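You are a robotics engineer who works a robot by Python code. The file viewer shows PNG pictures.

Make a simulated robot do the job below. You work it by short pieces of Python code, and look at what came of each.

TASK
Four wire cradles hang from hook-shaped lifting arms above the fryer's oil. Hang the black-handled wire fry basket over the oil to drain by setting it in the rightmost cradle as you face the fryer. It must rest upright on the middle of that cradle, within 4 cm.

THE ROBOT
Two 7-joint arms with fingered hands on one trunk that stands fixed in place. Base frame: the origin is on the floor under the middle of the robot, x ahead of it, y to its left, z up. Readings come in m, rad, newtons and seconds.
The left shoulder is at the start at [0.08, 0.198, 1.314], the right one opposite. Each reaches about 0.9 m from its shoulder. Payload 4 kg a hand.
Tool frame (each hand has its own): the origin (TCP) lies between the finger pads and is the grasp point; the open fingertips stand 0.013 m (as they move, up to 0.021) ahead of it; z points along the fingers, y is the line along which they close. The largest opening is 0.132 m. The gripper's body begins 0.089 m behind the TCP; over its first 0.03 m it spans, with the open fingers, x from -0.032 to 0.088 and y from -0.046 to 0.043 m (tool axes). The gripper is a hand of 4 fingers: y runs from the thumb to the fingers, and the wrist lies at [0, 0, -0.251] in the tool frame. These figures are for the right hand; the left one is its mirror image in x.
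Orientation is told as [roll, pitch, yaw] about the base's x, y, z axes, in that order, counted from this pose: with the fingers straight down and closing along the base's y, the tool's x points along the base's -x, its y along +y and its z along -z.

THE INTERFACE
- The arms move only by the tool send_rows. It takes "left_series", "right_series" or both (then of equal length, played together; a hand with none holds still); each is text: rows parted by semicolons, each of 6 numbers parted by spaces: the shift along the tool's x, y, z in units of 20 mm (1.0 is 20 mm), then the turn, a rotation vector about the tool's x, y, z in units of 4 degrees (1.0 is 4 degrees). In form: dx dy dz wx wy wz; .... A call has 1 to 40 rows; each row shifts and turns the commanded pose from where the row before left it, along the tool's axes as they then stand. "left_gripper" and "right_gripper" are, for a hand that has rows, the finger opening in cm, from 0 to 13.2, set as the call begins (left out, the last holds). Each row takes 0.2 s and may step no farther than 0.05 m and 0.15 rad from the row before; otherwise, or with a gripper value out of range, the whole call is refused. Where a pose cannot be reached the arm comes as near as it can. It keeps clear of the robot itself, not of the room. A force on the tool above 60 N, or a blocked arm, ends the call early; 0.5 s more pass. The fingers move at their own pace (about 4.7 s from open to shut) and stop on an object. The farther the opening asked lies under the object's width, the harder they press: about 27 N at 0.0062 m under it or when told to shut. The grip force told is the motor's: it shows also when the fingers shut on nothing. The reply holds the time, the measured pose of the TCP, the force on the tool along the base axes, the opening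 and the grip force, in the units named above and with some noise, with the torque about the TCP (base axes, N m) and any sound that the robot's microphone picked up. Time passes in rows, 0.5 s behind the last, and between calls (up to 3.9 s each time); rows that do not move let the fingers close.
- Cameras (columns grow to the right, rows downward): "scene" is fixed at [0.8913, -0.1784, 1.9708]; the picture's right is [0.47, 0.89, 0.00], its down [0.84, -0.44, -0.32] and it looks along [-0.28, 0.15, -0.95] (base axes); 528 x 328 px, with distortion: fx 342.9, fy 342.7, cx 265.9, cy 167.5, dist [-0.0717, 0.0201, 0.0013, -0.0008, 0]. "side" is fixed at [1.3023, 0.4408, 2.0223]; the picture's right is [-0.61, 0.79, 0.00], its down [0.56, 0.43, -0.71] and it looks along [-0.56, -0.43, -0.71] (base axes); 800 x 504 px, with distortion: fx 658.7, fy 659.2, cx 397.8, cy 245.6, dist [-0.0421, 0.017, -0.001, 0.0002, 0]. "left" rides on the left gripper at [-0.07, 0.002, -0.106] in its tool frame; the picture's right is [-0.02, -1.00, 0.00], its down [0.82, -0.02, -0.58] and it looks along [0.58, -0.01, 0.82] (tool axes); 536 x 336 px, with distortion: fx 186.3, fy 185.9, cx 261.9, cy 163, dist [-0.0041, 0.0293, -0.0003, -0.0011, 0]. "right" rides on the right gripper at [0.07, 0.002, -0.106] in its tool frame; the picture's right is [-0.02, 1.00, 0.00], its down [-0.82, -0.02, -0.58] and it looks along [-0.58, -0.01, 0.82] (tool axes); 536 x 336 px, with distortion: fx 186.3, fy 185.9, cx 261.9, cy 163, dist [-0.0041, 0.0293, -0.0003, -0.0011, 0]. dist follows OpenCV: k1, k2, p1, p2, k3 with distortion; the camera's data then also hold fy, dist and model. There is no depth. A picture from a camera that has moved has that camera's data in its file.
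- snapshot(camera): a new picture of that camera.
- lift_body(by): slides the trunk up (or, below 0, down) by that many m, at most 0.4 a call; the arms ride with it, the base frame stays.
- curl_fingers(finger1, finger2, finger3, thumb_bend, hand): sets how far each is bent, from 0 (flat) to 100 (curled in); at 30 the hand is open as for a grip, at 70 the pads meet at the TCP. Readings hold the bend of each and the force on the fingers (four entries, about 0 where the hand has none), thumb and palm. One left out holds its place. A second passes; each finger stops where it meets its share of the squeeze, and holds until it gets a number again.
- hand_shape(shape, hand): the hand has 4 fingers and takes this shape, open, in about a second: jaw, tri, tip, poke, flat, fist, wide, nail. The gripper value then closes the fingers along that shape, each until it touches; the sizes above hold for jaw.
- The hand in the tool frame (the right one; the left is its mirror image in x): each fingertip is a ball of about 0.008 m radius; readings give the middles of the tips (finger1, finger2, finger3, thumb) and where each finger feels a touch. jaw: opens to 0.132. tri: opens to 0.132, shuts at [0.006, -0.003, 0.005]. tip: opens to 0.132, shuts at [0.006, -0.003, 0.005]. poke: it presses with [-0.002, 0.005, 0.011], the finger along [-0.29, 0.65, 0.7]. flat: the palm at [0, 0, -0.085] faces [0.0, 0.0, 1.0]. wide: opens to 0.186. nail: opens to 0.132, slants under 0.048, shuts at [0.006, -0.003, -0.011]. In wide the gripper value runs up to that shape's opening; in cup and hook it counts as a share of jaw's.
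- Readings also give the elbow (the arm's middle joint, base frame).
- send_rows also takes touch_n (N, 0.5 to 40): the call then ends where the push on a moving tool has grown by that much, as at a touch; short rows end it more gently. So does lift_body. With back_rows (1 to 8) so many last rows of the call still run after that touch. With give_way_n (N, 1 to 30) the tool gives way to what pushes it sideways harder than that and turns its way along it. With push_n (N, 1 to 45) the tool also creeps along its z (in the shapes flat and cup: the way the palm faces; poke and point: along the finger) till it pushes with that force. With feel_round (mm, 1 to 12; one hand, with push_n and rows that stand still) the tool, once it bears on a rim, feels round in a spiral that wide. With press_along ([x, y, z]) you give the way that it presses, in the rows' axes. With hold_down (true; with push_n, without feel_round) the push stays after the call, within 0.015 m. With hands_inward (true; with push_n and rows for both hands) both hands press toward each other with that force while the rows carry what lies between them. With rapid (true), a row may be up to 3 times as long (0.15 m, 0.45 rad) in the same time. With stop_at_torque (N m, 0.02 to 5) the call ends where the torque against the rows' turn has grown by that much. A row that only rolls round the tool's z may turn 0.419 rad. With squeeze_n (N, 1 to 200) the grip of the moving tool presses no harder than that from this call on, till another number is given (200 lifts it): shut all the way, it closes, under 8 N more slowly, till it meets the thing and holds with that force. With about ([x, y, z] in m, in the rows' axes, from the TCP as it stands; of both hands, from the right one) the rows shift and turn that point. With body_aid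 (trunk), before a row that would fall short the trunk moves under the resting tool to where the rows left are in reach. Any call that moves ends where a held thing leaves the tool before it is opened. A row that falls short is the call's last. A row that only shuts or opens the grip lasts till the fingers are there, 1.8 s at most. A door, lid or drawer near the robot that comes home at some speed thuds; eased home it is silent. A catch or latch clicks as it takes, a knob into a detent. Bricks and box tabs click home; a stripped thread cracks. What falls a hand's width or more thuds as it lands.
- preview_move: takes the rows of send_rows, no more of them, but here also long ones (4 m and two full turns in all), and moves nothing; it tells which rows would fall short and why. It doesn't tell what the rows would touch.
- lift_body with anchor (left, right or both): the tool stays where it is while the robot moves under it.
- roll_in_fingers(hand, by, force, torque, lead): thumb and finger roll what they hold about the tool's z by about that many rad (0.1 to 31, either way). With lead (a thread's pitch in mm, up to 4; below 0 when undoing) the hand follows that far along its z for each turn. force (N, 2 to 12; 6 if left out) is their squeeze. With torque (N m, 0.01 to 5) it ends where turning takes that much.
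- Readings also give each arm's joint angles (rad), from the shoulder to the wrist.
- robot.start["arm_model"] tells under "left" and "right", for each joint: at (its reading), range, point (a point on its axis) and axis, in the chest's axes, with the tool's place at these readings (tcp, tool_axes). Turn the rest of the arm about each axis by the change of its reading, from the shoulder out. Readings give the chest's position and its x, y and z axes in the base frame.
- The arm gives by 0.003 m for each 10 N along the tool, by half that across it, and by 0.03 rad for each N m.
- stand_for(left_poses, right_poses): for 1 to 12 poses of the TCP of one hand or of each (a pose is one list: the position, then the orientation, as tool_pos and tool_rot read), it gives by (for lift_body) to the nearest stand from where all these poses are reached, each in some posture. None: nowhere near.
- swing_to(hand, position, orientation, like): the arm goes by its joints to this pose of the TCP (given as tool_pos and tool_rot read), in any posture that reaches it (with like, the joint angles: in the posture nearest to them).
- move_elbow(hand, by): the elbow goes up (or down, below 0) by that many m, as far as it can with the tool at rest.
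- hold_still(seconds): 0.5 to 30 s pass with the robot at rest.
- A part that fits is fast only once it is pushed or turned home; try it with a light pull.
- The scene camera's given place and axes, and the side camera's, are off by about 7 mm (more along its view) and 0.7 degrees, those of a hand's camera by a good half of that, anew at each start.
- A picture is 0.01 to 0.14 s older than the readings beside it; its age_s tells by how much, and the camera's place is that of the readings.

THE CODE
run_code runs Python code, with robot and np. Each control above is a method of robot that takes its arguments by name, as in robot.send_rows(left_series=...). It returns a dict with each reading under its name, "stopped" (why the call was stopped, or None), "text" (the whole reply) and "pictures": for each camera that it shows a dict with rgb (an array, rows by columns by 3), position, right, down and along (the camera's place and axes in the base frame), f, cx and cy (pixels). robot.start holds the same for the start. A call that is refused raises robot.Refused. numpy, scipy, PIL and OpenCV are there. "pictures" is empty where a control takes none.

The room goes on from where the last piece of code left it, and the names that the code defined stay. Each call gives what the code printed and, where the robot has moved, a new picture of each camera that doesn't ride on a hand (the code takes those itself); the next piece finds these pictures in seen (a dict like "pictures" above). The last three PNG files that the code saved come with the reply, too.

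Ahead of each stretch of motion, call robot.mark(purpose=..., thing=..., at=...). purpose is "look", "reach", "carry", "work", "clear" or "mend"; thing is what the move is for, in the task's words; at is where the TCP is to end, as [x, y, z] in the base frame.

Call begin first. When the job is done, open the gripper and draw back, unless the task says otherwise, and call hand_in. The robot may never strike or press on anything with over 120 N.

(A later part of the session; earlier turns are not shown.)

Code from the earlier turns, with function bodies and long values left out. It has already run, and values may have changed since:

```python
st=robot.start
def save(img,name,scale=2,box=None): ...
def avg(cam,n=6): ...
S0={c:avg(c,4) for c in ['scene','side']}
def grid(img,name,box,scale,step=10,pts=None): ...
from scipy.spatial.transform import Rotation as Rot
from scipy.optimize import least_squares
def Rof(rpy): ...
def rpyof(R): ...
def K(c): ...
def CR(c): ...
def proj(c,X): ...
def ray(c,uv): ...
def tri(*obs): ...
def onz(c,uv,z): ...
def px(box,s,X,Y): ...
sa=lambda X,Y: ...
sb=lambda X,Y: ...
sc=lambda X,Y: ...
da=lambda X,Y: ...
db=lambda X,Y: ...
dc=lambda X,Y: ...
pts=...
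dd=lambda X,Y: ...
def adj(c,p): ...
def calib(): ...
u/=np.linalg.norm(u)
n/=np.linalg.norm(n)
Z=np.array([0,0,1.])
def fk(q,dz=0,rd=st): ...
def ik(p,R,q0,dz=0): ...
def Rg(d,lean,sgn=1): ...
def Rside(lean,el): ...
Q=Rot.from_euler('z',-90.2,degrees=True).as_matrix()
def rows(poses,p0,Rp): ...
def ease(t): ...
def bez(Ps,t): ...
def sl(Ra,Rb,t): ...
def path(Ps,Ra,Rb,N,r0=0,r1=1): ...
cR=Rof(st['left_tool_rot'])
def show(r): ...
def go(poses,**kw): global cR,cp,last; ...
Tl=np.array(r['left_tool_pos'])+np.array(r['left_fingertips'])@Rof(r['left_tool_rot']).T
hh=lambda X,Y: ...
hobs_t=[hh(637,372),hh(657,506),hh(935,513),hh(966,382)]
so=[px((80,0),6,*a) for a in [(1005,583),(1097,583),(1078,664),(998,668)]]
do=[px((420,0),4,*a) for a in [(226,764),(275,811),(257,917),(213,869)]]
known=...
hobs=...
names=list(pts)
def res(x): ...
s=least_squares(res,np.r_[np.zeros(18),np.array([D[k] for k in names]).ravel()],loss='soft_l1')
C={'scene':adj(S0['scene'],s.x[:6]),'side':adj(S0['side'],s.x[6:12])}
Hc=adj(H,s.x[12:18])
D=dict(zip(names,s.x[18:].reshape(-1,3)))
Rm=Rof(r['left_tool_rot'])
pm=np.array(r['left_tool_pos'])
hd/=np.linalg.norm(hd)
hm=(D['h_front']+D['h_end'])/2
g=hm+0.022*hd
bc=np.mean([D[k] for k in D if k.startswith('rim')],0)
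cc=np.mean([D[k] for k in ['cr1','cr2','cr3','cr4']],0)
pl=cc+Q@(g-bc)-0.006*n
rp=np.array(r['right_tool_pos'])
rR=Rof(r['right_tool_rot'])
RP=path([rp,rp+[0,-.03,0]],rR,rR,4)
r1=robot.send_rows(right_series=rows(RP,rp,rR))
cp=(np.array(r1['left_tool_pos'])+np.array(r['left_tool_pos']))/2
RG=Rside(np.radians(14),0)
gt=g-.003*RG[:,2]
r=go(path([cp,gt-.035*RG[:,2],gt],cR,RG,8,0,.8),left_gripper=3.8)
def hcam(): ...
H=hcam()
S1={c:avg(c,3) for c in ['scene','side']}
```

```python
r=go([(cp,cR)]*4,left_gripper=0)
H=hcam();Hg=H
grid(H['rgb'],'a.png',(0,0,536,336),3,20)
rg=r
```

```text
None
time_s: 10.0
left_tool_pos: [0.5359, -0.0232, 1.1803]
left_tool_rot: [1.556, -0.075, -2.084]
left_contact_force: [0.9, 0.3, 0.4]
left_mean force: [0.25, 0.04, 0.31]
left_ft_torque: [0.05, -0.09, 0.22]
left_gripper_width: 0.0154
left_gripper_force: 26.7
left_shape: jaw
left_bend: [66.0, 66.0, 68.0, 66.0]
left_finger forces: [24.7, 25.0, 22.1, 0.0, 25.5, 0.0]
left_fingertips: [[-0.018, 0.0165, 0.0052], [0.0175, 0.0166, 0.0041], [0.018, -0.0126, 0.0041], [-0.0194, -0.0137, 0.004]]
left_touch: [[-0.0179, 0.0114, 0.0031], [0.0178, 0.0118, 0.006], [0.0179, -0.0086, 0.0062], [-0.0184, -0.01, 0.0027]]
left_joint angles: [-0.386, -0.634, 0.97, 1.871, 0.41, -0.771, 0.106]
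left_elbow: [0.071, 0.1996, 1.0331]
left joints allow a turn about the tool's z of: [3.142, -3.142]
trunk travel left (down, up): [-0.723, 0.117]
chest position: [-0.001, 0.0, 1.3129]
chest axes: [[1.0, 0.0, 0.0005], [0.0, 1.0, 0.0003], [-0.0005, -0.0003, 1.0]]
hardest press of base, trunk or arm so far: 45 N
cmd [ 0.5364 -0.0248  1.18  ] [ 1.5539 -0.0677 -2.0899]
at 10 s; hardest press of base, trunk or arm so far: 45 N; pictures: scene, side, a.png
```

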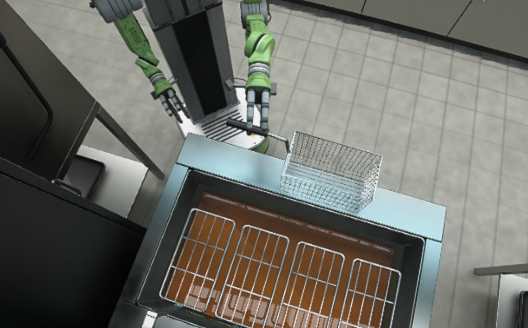

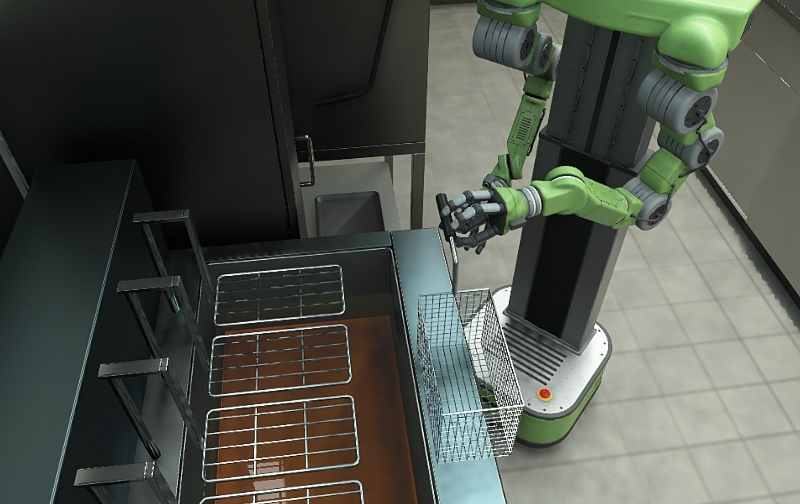

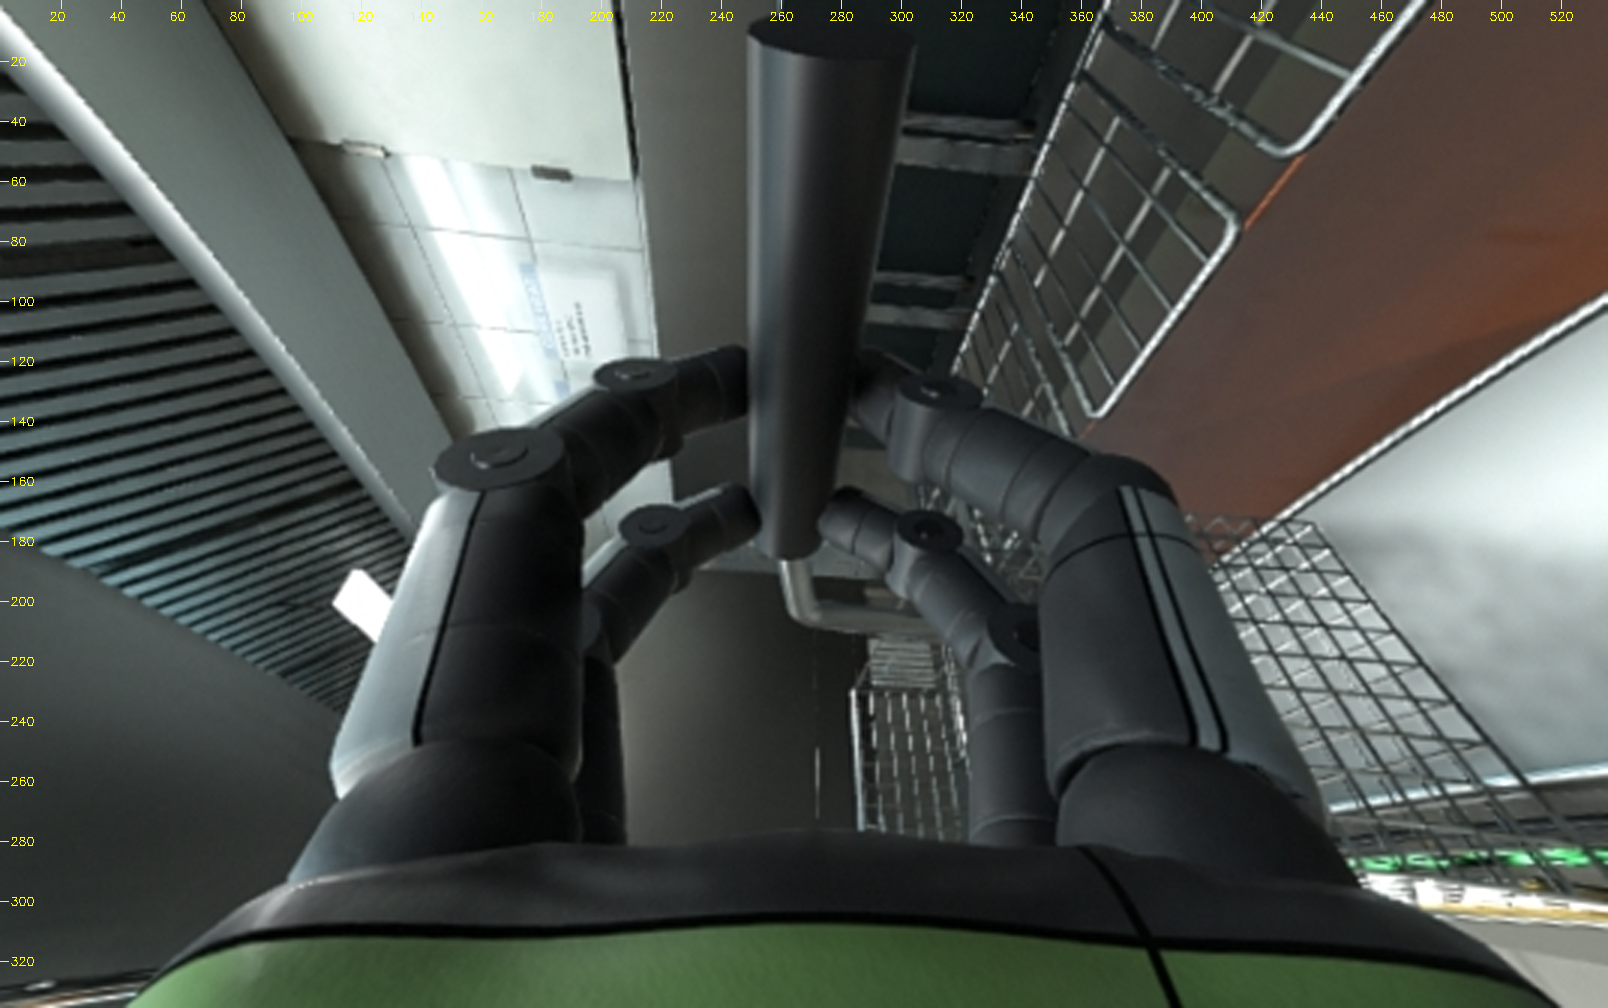

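```python
pg=np.array(rg['left_tool_pos']);Rgm=Rof(rg['left_tool_rot'])
Rup=Rot.from_rotvec(np.cross(u,Z)*np.radians(2.5)).as_matrix()
robot.mark(purpose='carry',thing='wire fry basket',at=[float(x) for x in pl])
r=go(path([cp,cp+[0,0,.05]],cR,Rup@cR,7,0,.6))
H=hcam()
grid(H['rgb'],'a.png',(0,0,536,336),3,20)
keys=['h_end','h_front','bend','rim_near_r','rim_far_r','rim_near_l','rim_far_l']
BP=np.array([D[k] for k in keys]+[np.r_[D[k][:2],.93] for k in keys[3:]])
BT=(BP-pg)@Rgm
def now(r): return np.array(r['left_tool_pos'])+BT@Rof(r['left_tool_rot']).T
S1={c:avg(c,3) for c in ['scene','side']}
grid(S1['scene']['rgb'],'b.png',(210,90,410,230),7,pts=proj(C['scene'],now(r)))
grid(S1['side']['rgb'],'c.png',(380,160,580,470),4,20,pts=proj(C['side'],now(r)))
```

```text
None
time_s: 11.9
left_tool_pos: [0.5377, -0.0243, 1.2292]
left_tool_rot: [1.565, -0.033, -2.088]
left_contact_force: [-0.2, 0.7, -4.2]
left_ft_torque: [-0.23, 0.46, 0.13]
left_gripper_width: 0.015
left_gripper_force: 26.8
left_shape: jaw
left_bend: [65.0, 69.0, 66.0, 66.0]
left_finger forces: [25.8, 18.6, 28.1, 0.0, 21.0, 0.0]
left_fingertips: [[-0.0182, 0.0165, 0.0052], [0.0179, 0.0107, 0.0044], [0.0183, -0.0152, 0.0049], [-0.019, -0.011, 0.003]]
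left_touch: [[-0.0178, 0.0136, 0.0031], [0.0137, 0.0089, 0.0109], [0.0189, -0.012, 0.0107], [-0.0186, -0.0063, 0.0025]]
left_joint angles: [-0.386, -0.597, 1.077, 1.869, 0.429, -0.922, 0.145]
left_elbow: [0.0943, 0.1944, 1.0449]
left joints allow a turn about the tool's z of: [3.142, -2.967]
trunk travel left (down, up): [-0.723, 0.117]
chest position: [0.0, 0.0, 1.3134]
chest axes: [[1.0, 0.0, -0.0002], [0.0, 1.0, 0.0001], [0.0002, -0.0001, 1.0]]
hardest press of base, trunk or arm so far: 45 N
cmd [ 0.5364 -0.0248  1.23  ] [ 1.5652 -0.0256 -2.0904]
at 12 s; hardest press of base, trunk or arm so far: 45 N; pictures: scene, side, a.png, b.png, c.png
```

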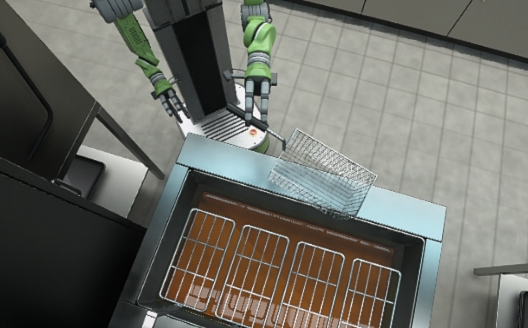

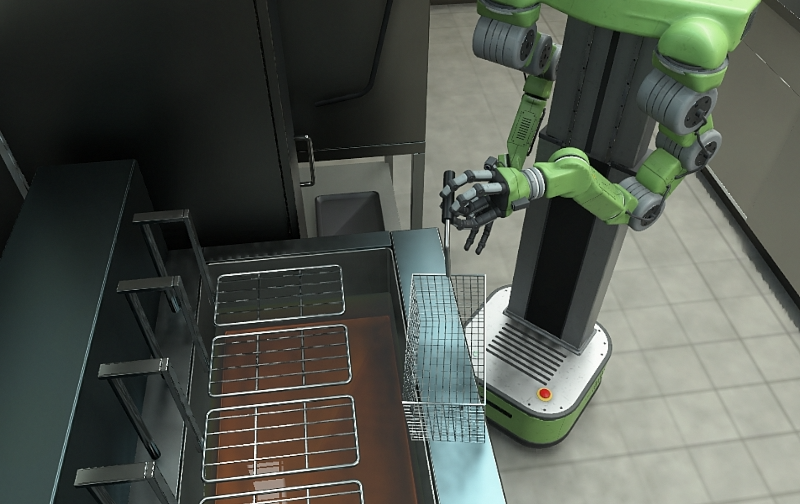

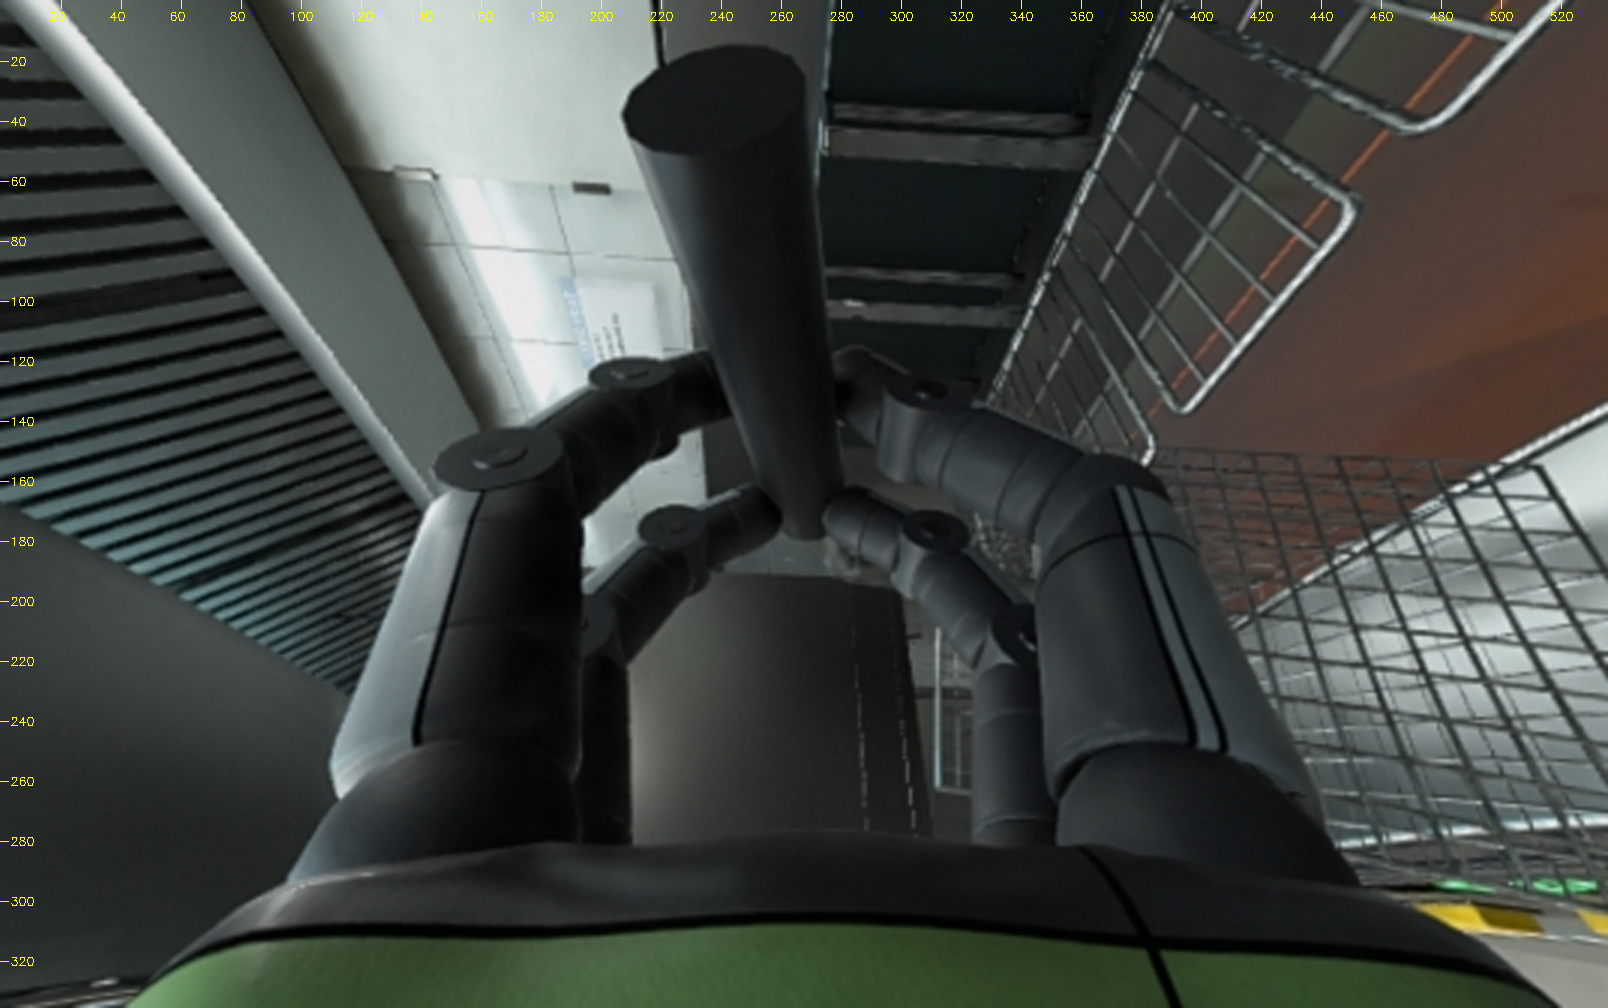

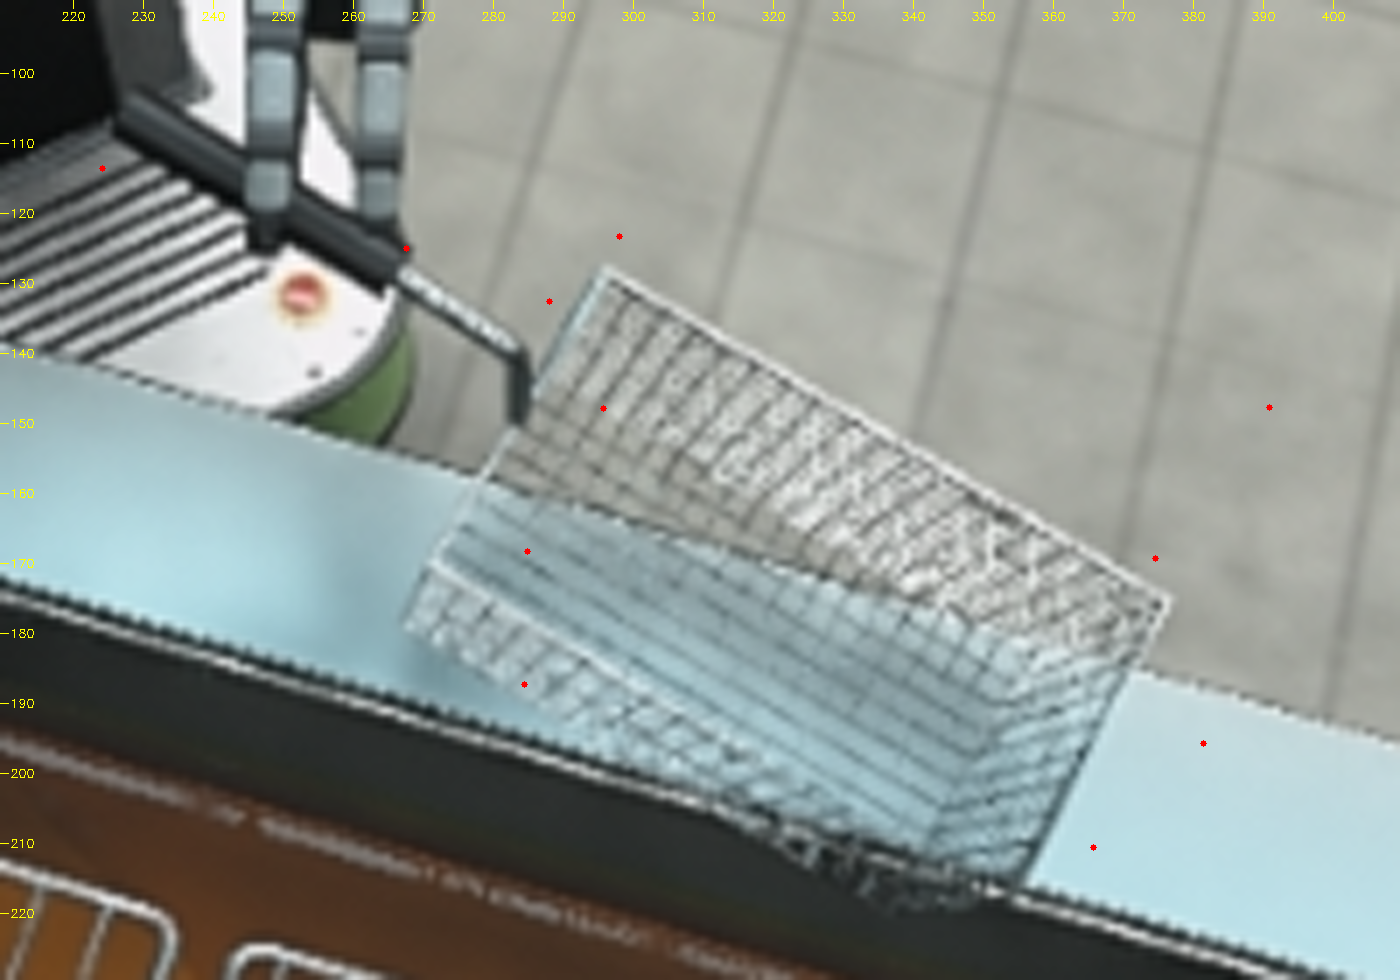

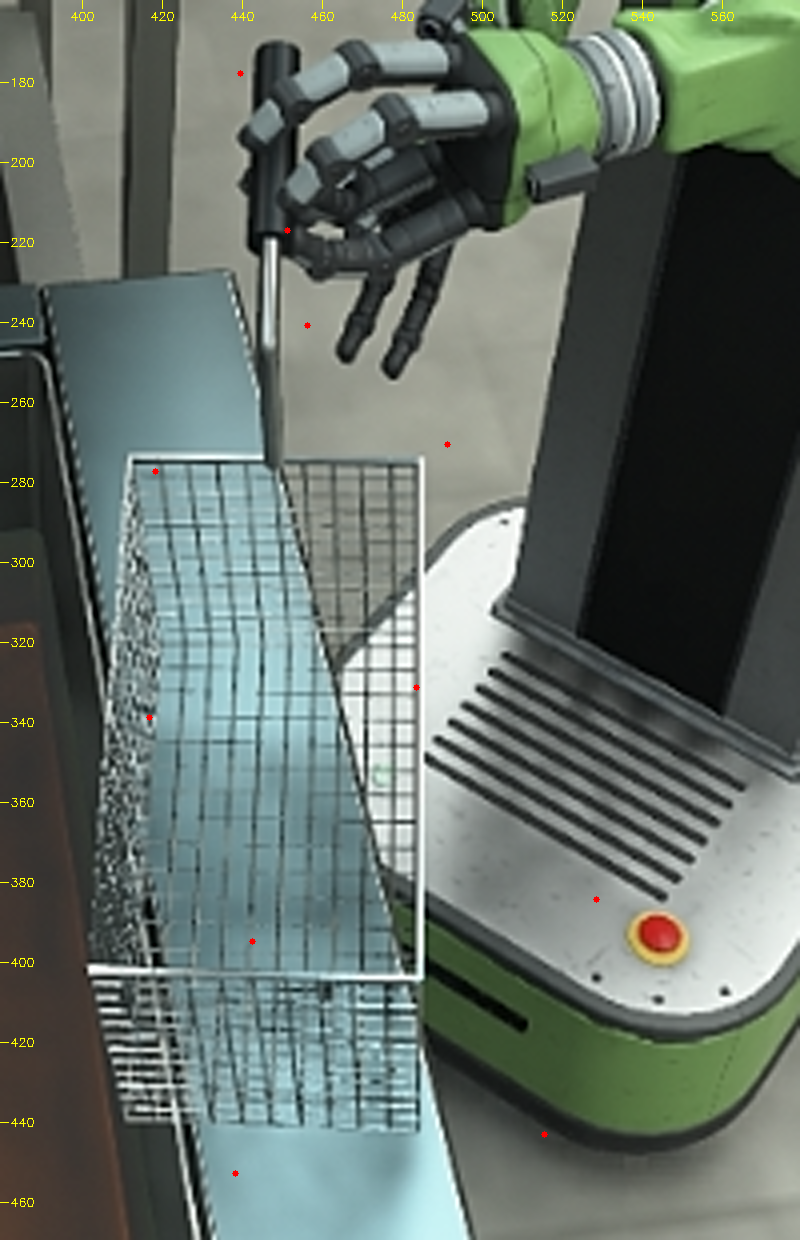

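```python
se=lambda X,Y:px((210,90),7,X,Y); de=lambda X,Y:px((380,160),4,X,Y)
obs={'h_end':(se(122,108),de(277,55)),'h_front':(se(400,270),de(271,240)),'bend':(se(520,350),de(269,345)),
'rim_near_r':(se(605,268),de(421,459)),'rim_far_r':(se(430,562),de(130,458)),'rim_near_l':(se(1171,597),de(420,977)),'rim_far_l':(se(1022,882),de(89,969))}
def fitb(obs,x0=np.zeros(6)):
    def tr(x): return (BP-g)@Rot.from_rotvec(x[3:]).as_matrix().T+g+x[:3]
    def rs(x):
        Y=tr(x);o=[]
        for k,(a,b) in obs.items():
            i=keys.index(k)
            if a: o.append(proj(C['scene'],Y[i])[0]-a)
            if b: o.append(proj(C['side'],Y[i])[0]-b)
        return np.concatenate(o)
    s=least_squares(rs,x0);Rb=Rot.from_rotvec(s.x[3:]).as_matrix();d=Rb@u;sd=Rb@np.cross(Z,u)
    print('rms',np.sqrt(np.mean(s.fun**2)),'shift',s.x[:3],'yaw',np.degrees(np.arctan2(d[1],d[0])),'pitch',np.degrees(np.arcsin(d[2])),'roll',np.degrees(np.arcsin(sd[2])))
    return tr(s.x),Rb,s.x
Y,Rb,xb=fitb(obs);print(Y)
print((Y[:2]-r['left_tool_pos'])@Rof(r['left_tool_rot']))
s=robot.snapshot(camera='left');print(s.keys())
H2=s['pictures']['left'];grid(H2['rgb'],'a.png',(0,0,536,336),3,20)
S2={c:avg(c,2) for c in ['scene','side']}
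grid(S2['scene']['rgb'],'b.png',(210,90,410,230),7,pts=proj(C['scene'],Y))
grid(S2['side']['rgb'],'c.png',(380,160,580,470),4,20,pts=proj(C['side'],Y))
```

```text
rms 0.6912377880880579 shift [ 0.0004 -0.0007  0.0479] yaw 33.353502322346046 pitch -7.951976872619304 roll 5.460687517202367
[[ 0.4771 -0.0701  1.2425]
 [ 0.5664 -0.0085  1.2224]
 [ 0.6073  0.0192  1.2047]
 [ 0.5684  0.0803  1.1402]
 [ 0.6418 -0.0299  1.1296]
 [ 0.7743  0.2158  1.1062]
 [ 0.8462  0.1049  1.0927]
 [ 0.5402  0.081   0.9747]
 [ 0.6132 -0.0292  0.9618]
 [ 0.746   0.2166  0.9403]
 [ 0.8181  0.1056  0.9275]]
[[-0.0701  0.0108 -0.0301]
 [ 0.0281 -0.0058  0.0171]]
dict_keys(['stopped', 'text', 'taken', 'pictures'])
at 12 s; hardest press of base, trunk or arm so far: 45 N; pictures: a.png, b.png, c.png
```

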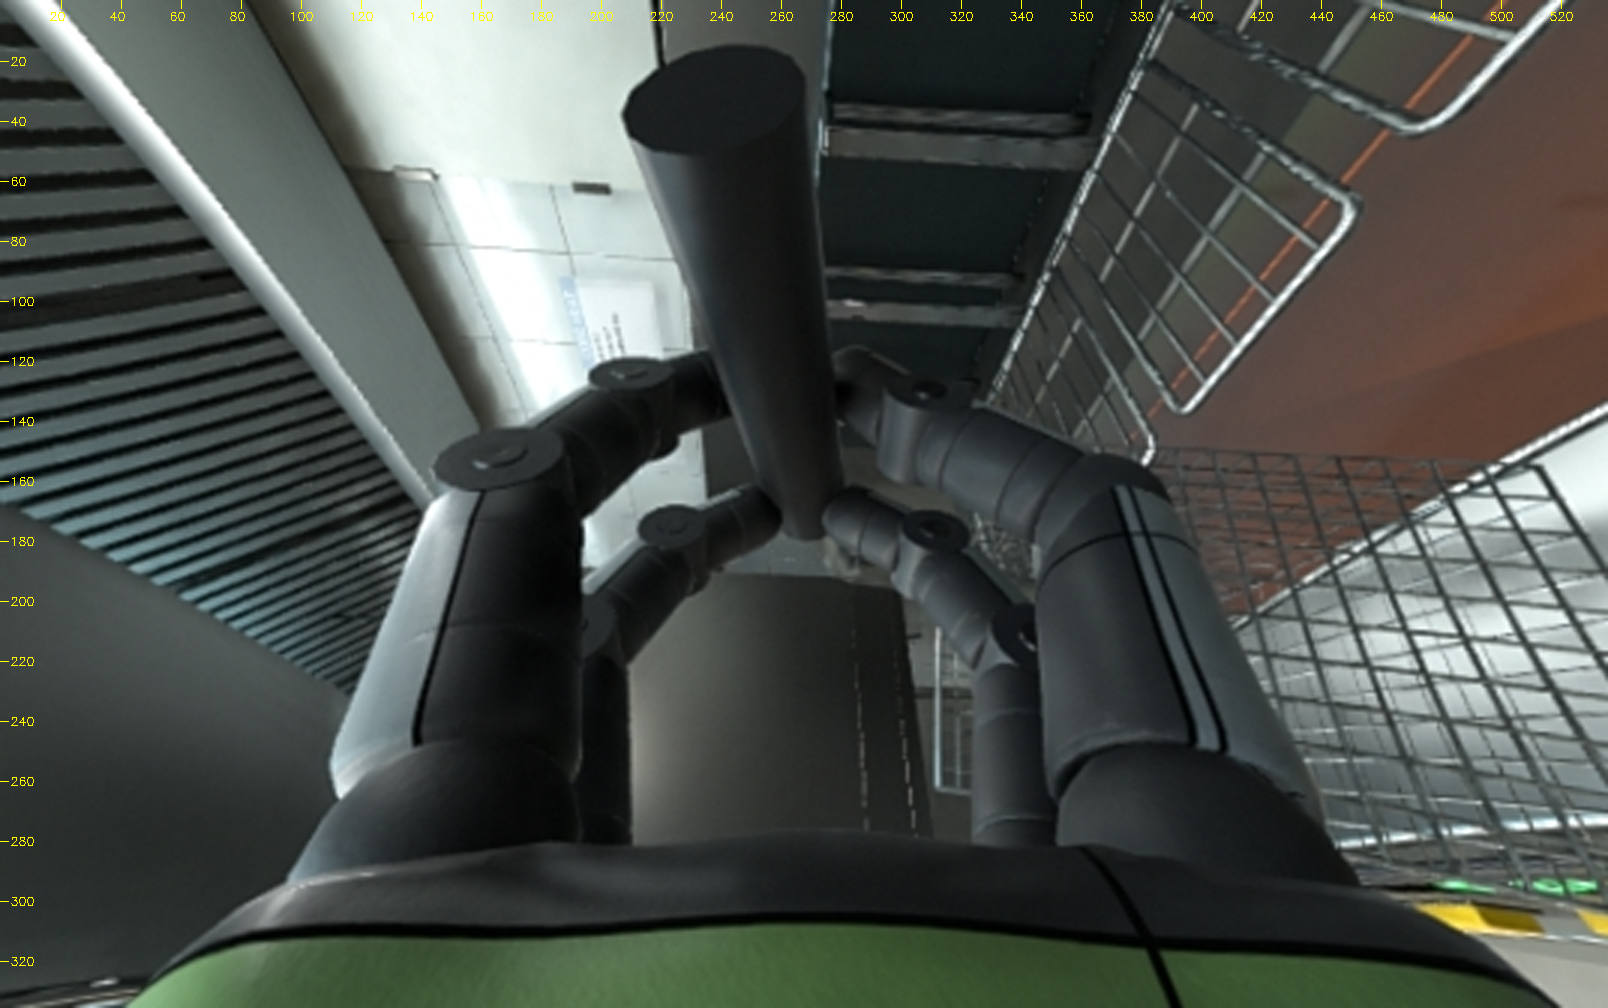

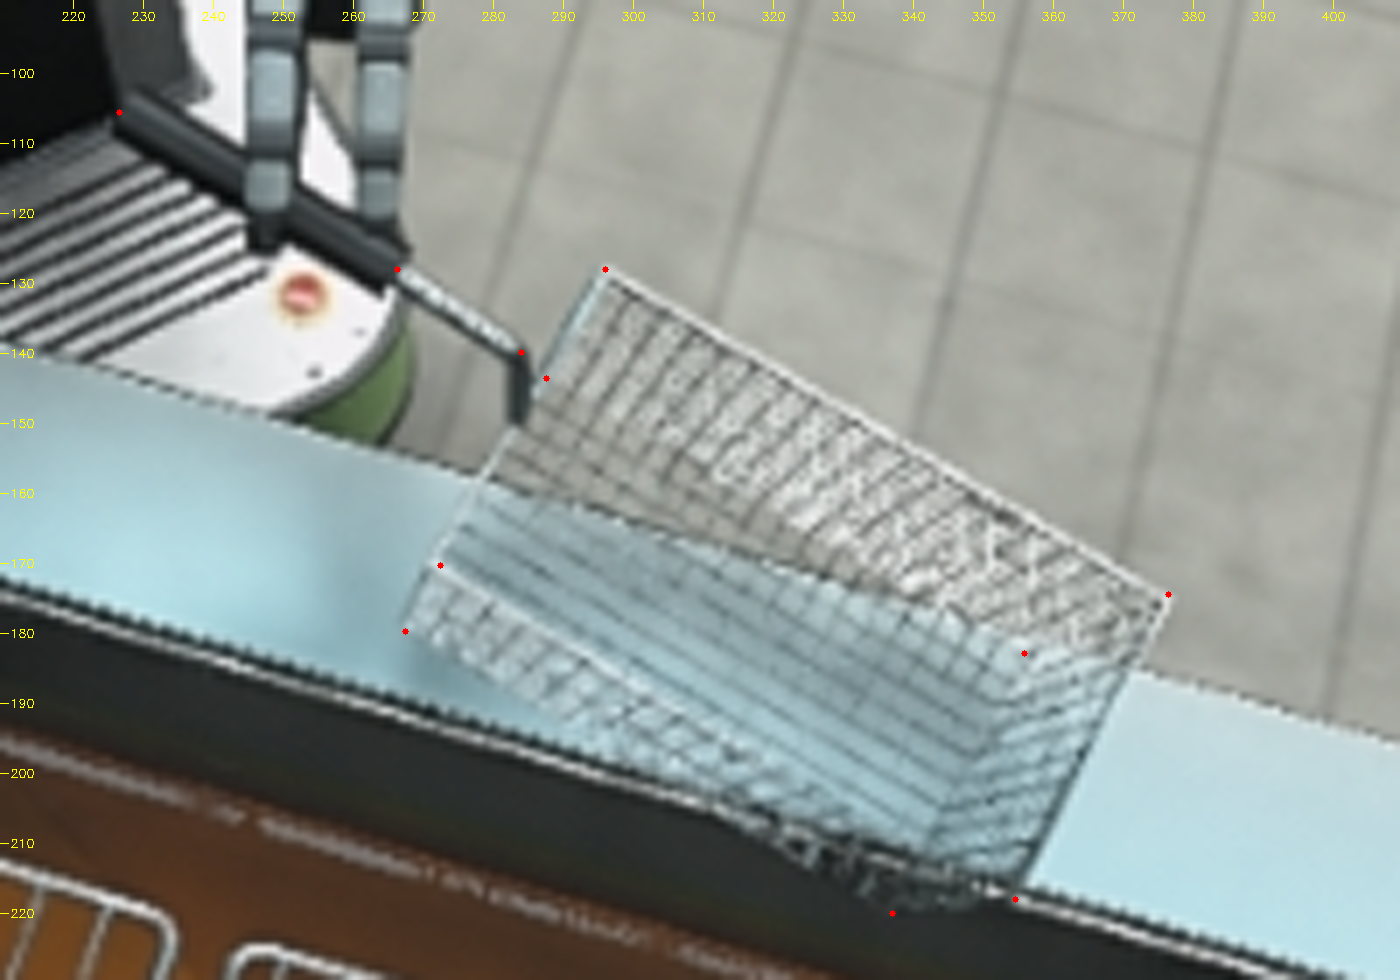

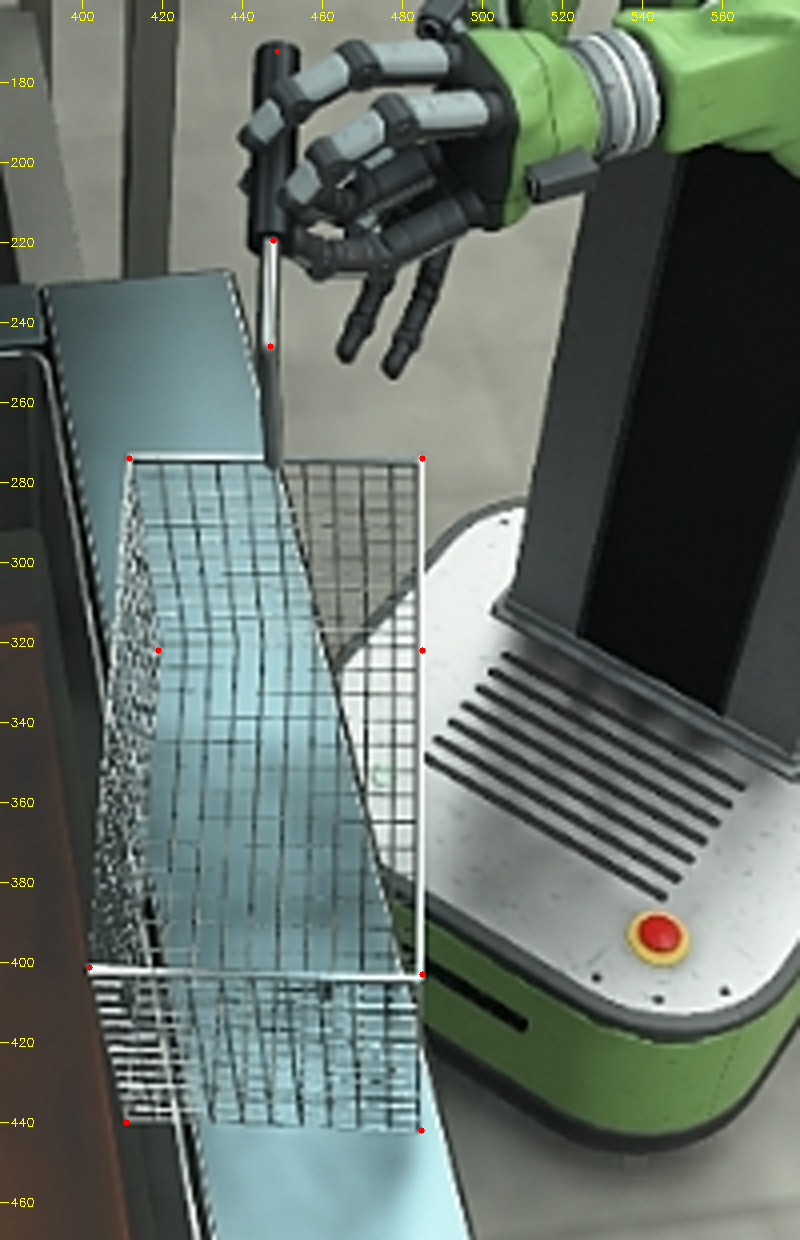

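```python
piv=Y[9]*.25+Y[10]*.75
Rlev=Rot.from_euler('z',34-45.27,degrees=True).as_matrix()
dR=Rlev@Rb.T
Y2=(Y-piv)@dR.T+piv; print(Y2)
def frame(d,lean,el,sgn=1):
    s=np.cross(d,Z); s/=np.linalg.norm(s); up=np.cross(s,d)
    s=np.cos(el)*s-np.sin(el)*up
    z=np.cos(lean)*s+np.sin(lean)*d; x=sgn*(np.cos(lean)*d-np.sin(lean)*s)
    return np.array([x,np.cross(z,x),z]).T
d2=Rlev@hd; hm2=(Y2[0]+Y2[1])/2; bc2=Y2[3:7].mean(0)
Q2=Rot.from_euler('z',-45-34,degrees=True).as_matrix()
def best(p,R,dz):
    o=[ik(p,R,np.array(q),dz) for q in ([-.4,.5,1,.5,1.8,2.5,0],[-.4,.5,1,.5,1.2,-2.5,0])]
    return [round(float(e),2) for q,e in o]
for arm,els,sgn in [('left',[45,60,75,90],1),('right',[75,90,105,120],-1)]:
  AM=st['arm_model'][arm]; lo,hi=np.array(AM['range']).T
  for el in els:
    for lean in [0,-8,-15]:
        R=frame(d2,np.radians(lean),np.radians(el),sgn)
        g2=hm2+.02*d2; p2=cc+Q2@(g2-bc2)-.01*n; p2[2]=g2[2]+.02
        print(arm,el,lean,best(g2,R,.115),best(g2+[0,0,.04],R,.115),best(p2+[0,0,.025],Q2@R,.115),best(p2,Q2@R,.115))
AM=st['arm_model']['left']; lo,hi=np.array(AM['range']).T
```

```text
[[ 0.4329 -0.0754  1.1848]
 [ 0.5232 -0.0122  1.1796]
 [ 0.566   0.0162  1.1689]
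 [ 0.5374  0.0764  1.0986]
 [ 0.6135 -0.0325  1.1009]
 [ 0.7437  0.2156  1.099 ]
 [ 0.8188  0.106   1.0983]
 [ 0.5374  0.0764  0.9307]
 [ 0.6135 -0.0325  0.9307]
 [ 0.7437  0.2156  0.9307]
 [ 0.8188  0.106   0.9307]]
left 45 0 [0.0, 0.0] [0.0, 0.0] [0.08, 0.08] [0.1, 0.09]
left 45 -8 [0.02, 0.0] [0.0, 0.0] [0.33, 0.33] [0.34, 0.34]
left 45 -15 [0.13, 0.0] [0.01, 0.0] [0.55, 0.55] [0.56, 0.56]
left 60 0 [0.0, 0.0] [0.0, 0.0] [0.0, 0.0] [0.0, 0.0]
left 60 -8 [0.0, 0.0] [0.0, 0.0] [0.21, 0.21] [0.21, 0.21]
left 60 -15 [0.0, 0.0] [0.0, 0.0] [0.43, 0.43] [0.43, 0.43]
left 75 0 [0.0, 0.0] [0.0, 0.0] [0.0, 0.0] [0.0, 0.0]
left 75 -8 [0.0, 0.0] [0.0, 0.0] [0.1, 0.1] [0.1, 0.1]
left 75 -15 [0.0, 0.0] [0.0, 0.0] [0.33, 0.33] [0.32, 0.32]
left 90 0 [0.0, 0.0] [0.01, 0.01] [0.0, 0.0] [0.0, 0.0]
left 90 -8 [0.0, 0.0] [0.13, 0.13] [0.02, 0.02] [0.02, 0.02]
left 90 -15 [0.02, 0.02] [0.25, 0.25] [0.25, 0.25] [0.24, 0.24]
right 75 0 [0.05, 0.05] [0.24, 0.24] [0.47, 0.47] [0.33, 0.33]
right 75 -8 [0.07, 0.07] [0.32, 0.32] [0.66, 0.66] [0.51, 0.51]
right 75 -15 [0.35, 0.35] [0.58, 0.58] [0.37, 0.37] [0.37, 0.37]
right 90 0 [0.1, 0.1] [0.26, 0.26] [0.03, 0.03] [0.0, 0.0]
right 90 -8 [0.21, 0.21] [0.45, 0.45] [0.24, 0.24] [0.09, 0.09]
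right 90 -15 [0.48, 0.48] [0.73, 0.73] [0.41, 0.41] [0.27, 0.26]
right 105 0 [0.05, 0.05] [0.29, 0.29] [0.0, 0.0] [0.0, 0.0]
right 105 -8 [0.35, 0.35] [0.58, 0.58] [0.0, 0.0] [0.0, 0.0]
right 105 -15 [0.62, 0.62] [0.86, 0.86] [0.0, 0.0] [0.0, 0.0]
right 120 0 [0.16, 0.16] [0.37, 0.37] [0.0, 0.0] [0.0, 0.0]
right 120 -8 [0.48, 0.48] [0.7, 0.7] [0.0, 0.0] [0.0, 0.0]
right 120 -15 [0.74, 0.74] [0.97, 0.97] [0.0, 0.0] [0.0, 0.0]
at 12 s; hardest press of base, trunk or arm so far: 45 N; pictures: none, as the robot has not moved
```

```python
robot.mark(purpose='mend',thing='wire fry basket, back on the ledge to grip anew',at=[float(x) for x in dR@(cp-piv)+piv])
PS=[]
for i in range(1,9):
    t=ease(i/8)
    PS.append((sl(np.eye(3),dR,t)@(cp-piv)+piv+[0,0,-.002*t],sl(np.eye(3),dR,.8*t)@cR))
print(robot.preview_move(left_series=rows(PS,cp,cR))['text'])
r=go(PS)
H=hcam();grid(H['rgb'],'a.png',(0,0,536,336),3,20)
S2={c:avg(c,3) for c in ['scene','side']}
grid(S2['scene']['rgb'],'b.png',(200,80,400,220),7,pts=proj(C['scene'],Y2))
grid(S2['side']['rgb'],'c.png',(380,160,580,470),4,20,pts=proj(C['side'],Y2))
```

```text
every row is in reach
left fingertips at the last pose, as now bent (base frame): [[0.487, -0.045, 1.197], [0.504, -0.014, 1.193], [0.508, -0.015, 1.167], [0.488, -0.046, 1.169]]
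None
time_s: 14.0
left_tool_pos: [0.489, -0.027, 1.1873]
left_tool_rot: [1.705, 0.048, -2.072]
left_contact_force: [-5.8, 0.5, 6.5]
left_ft_torque: [0.06, 0.03, 0.32]
left_gripper_width: 0.0063
left_gripper_force: 26.6
left_shape: jaw
left_bend: [70.0, 73.0, 72.0, 72.0]
left_finger forces: [33.4, 0.0, 0.1, 0.0, 0.0, 0.0]
left_fingertips: [[-0.0184, 0.0089, 0.0026], [0.0181, 0.0023, -0.0002], [0.0173, -0.0055, 0.0018], [-0.0186, -0.0015, 0.0006]]
left_touch: [[-0.0168, 0.0085, 0.0004], -, -, -]
left_joint angles: [-0.489, -0.737, 0.838, 2.014, 0.168, -0.478, 0.035]
left_elbow: [0.0258, 0.2271, 1.0265]
left joints allow a turn about the tool's z of: [2.967, -3.142]
trunk travel left (down, up): [-0.723, 0.117]
chest position: [-0.002, -0.0004, 1.3137]
chest axes: [[1.0, 0.0, 0.0025], [0.0, 1.0, 0.0001], [-0.0025, -0.0001, 1.0]]
hardest press of base, trunk or arm so far: 45 N
cmd [ 0.4927 -0.0291  1.1802] [ 1.684   0.0385 -2.0753]
at 14 s; hardest press of base, trunk or arm so far: 45 N; pictures: scene, side, a.png, b.png, c.png
```

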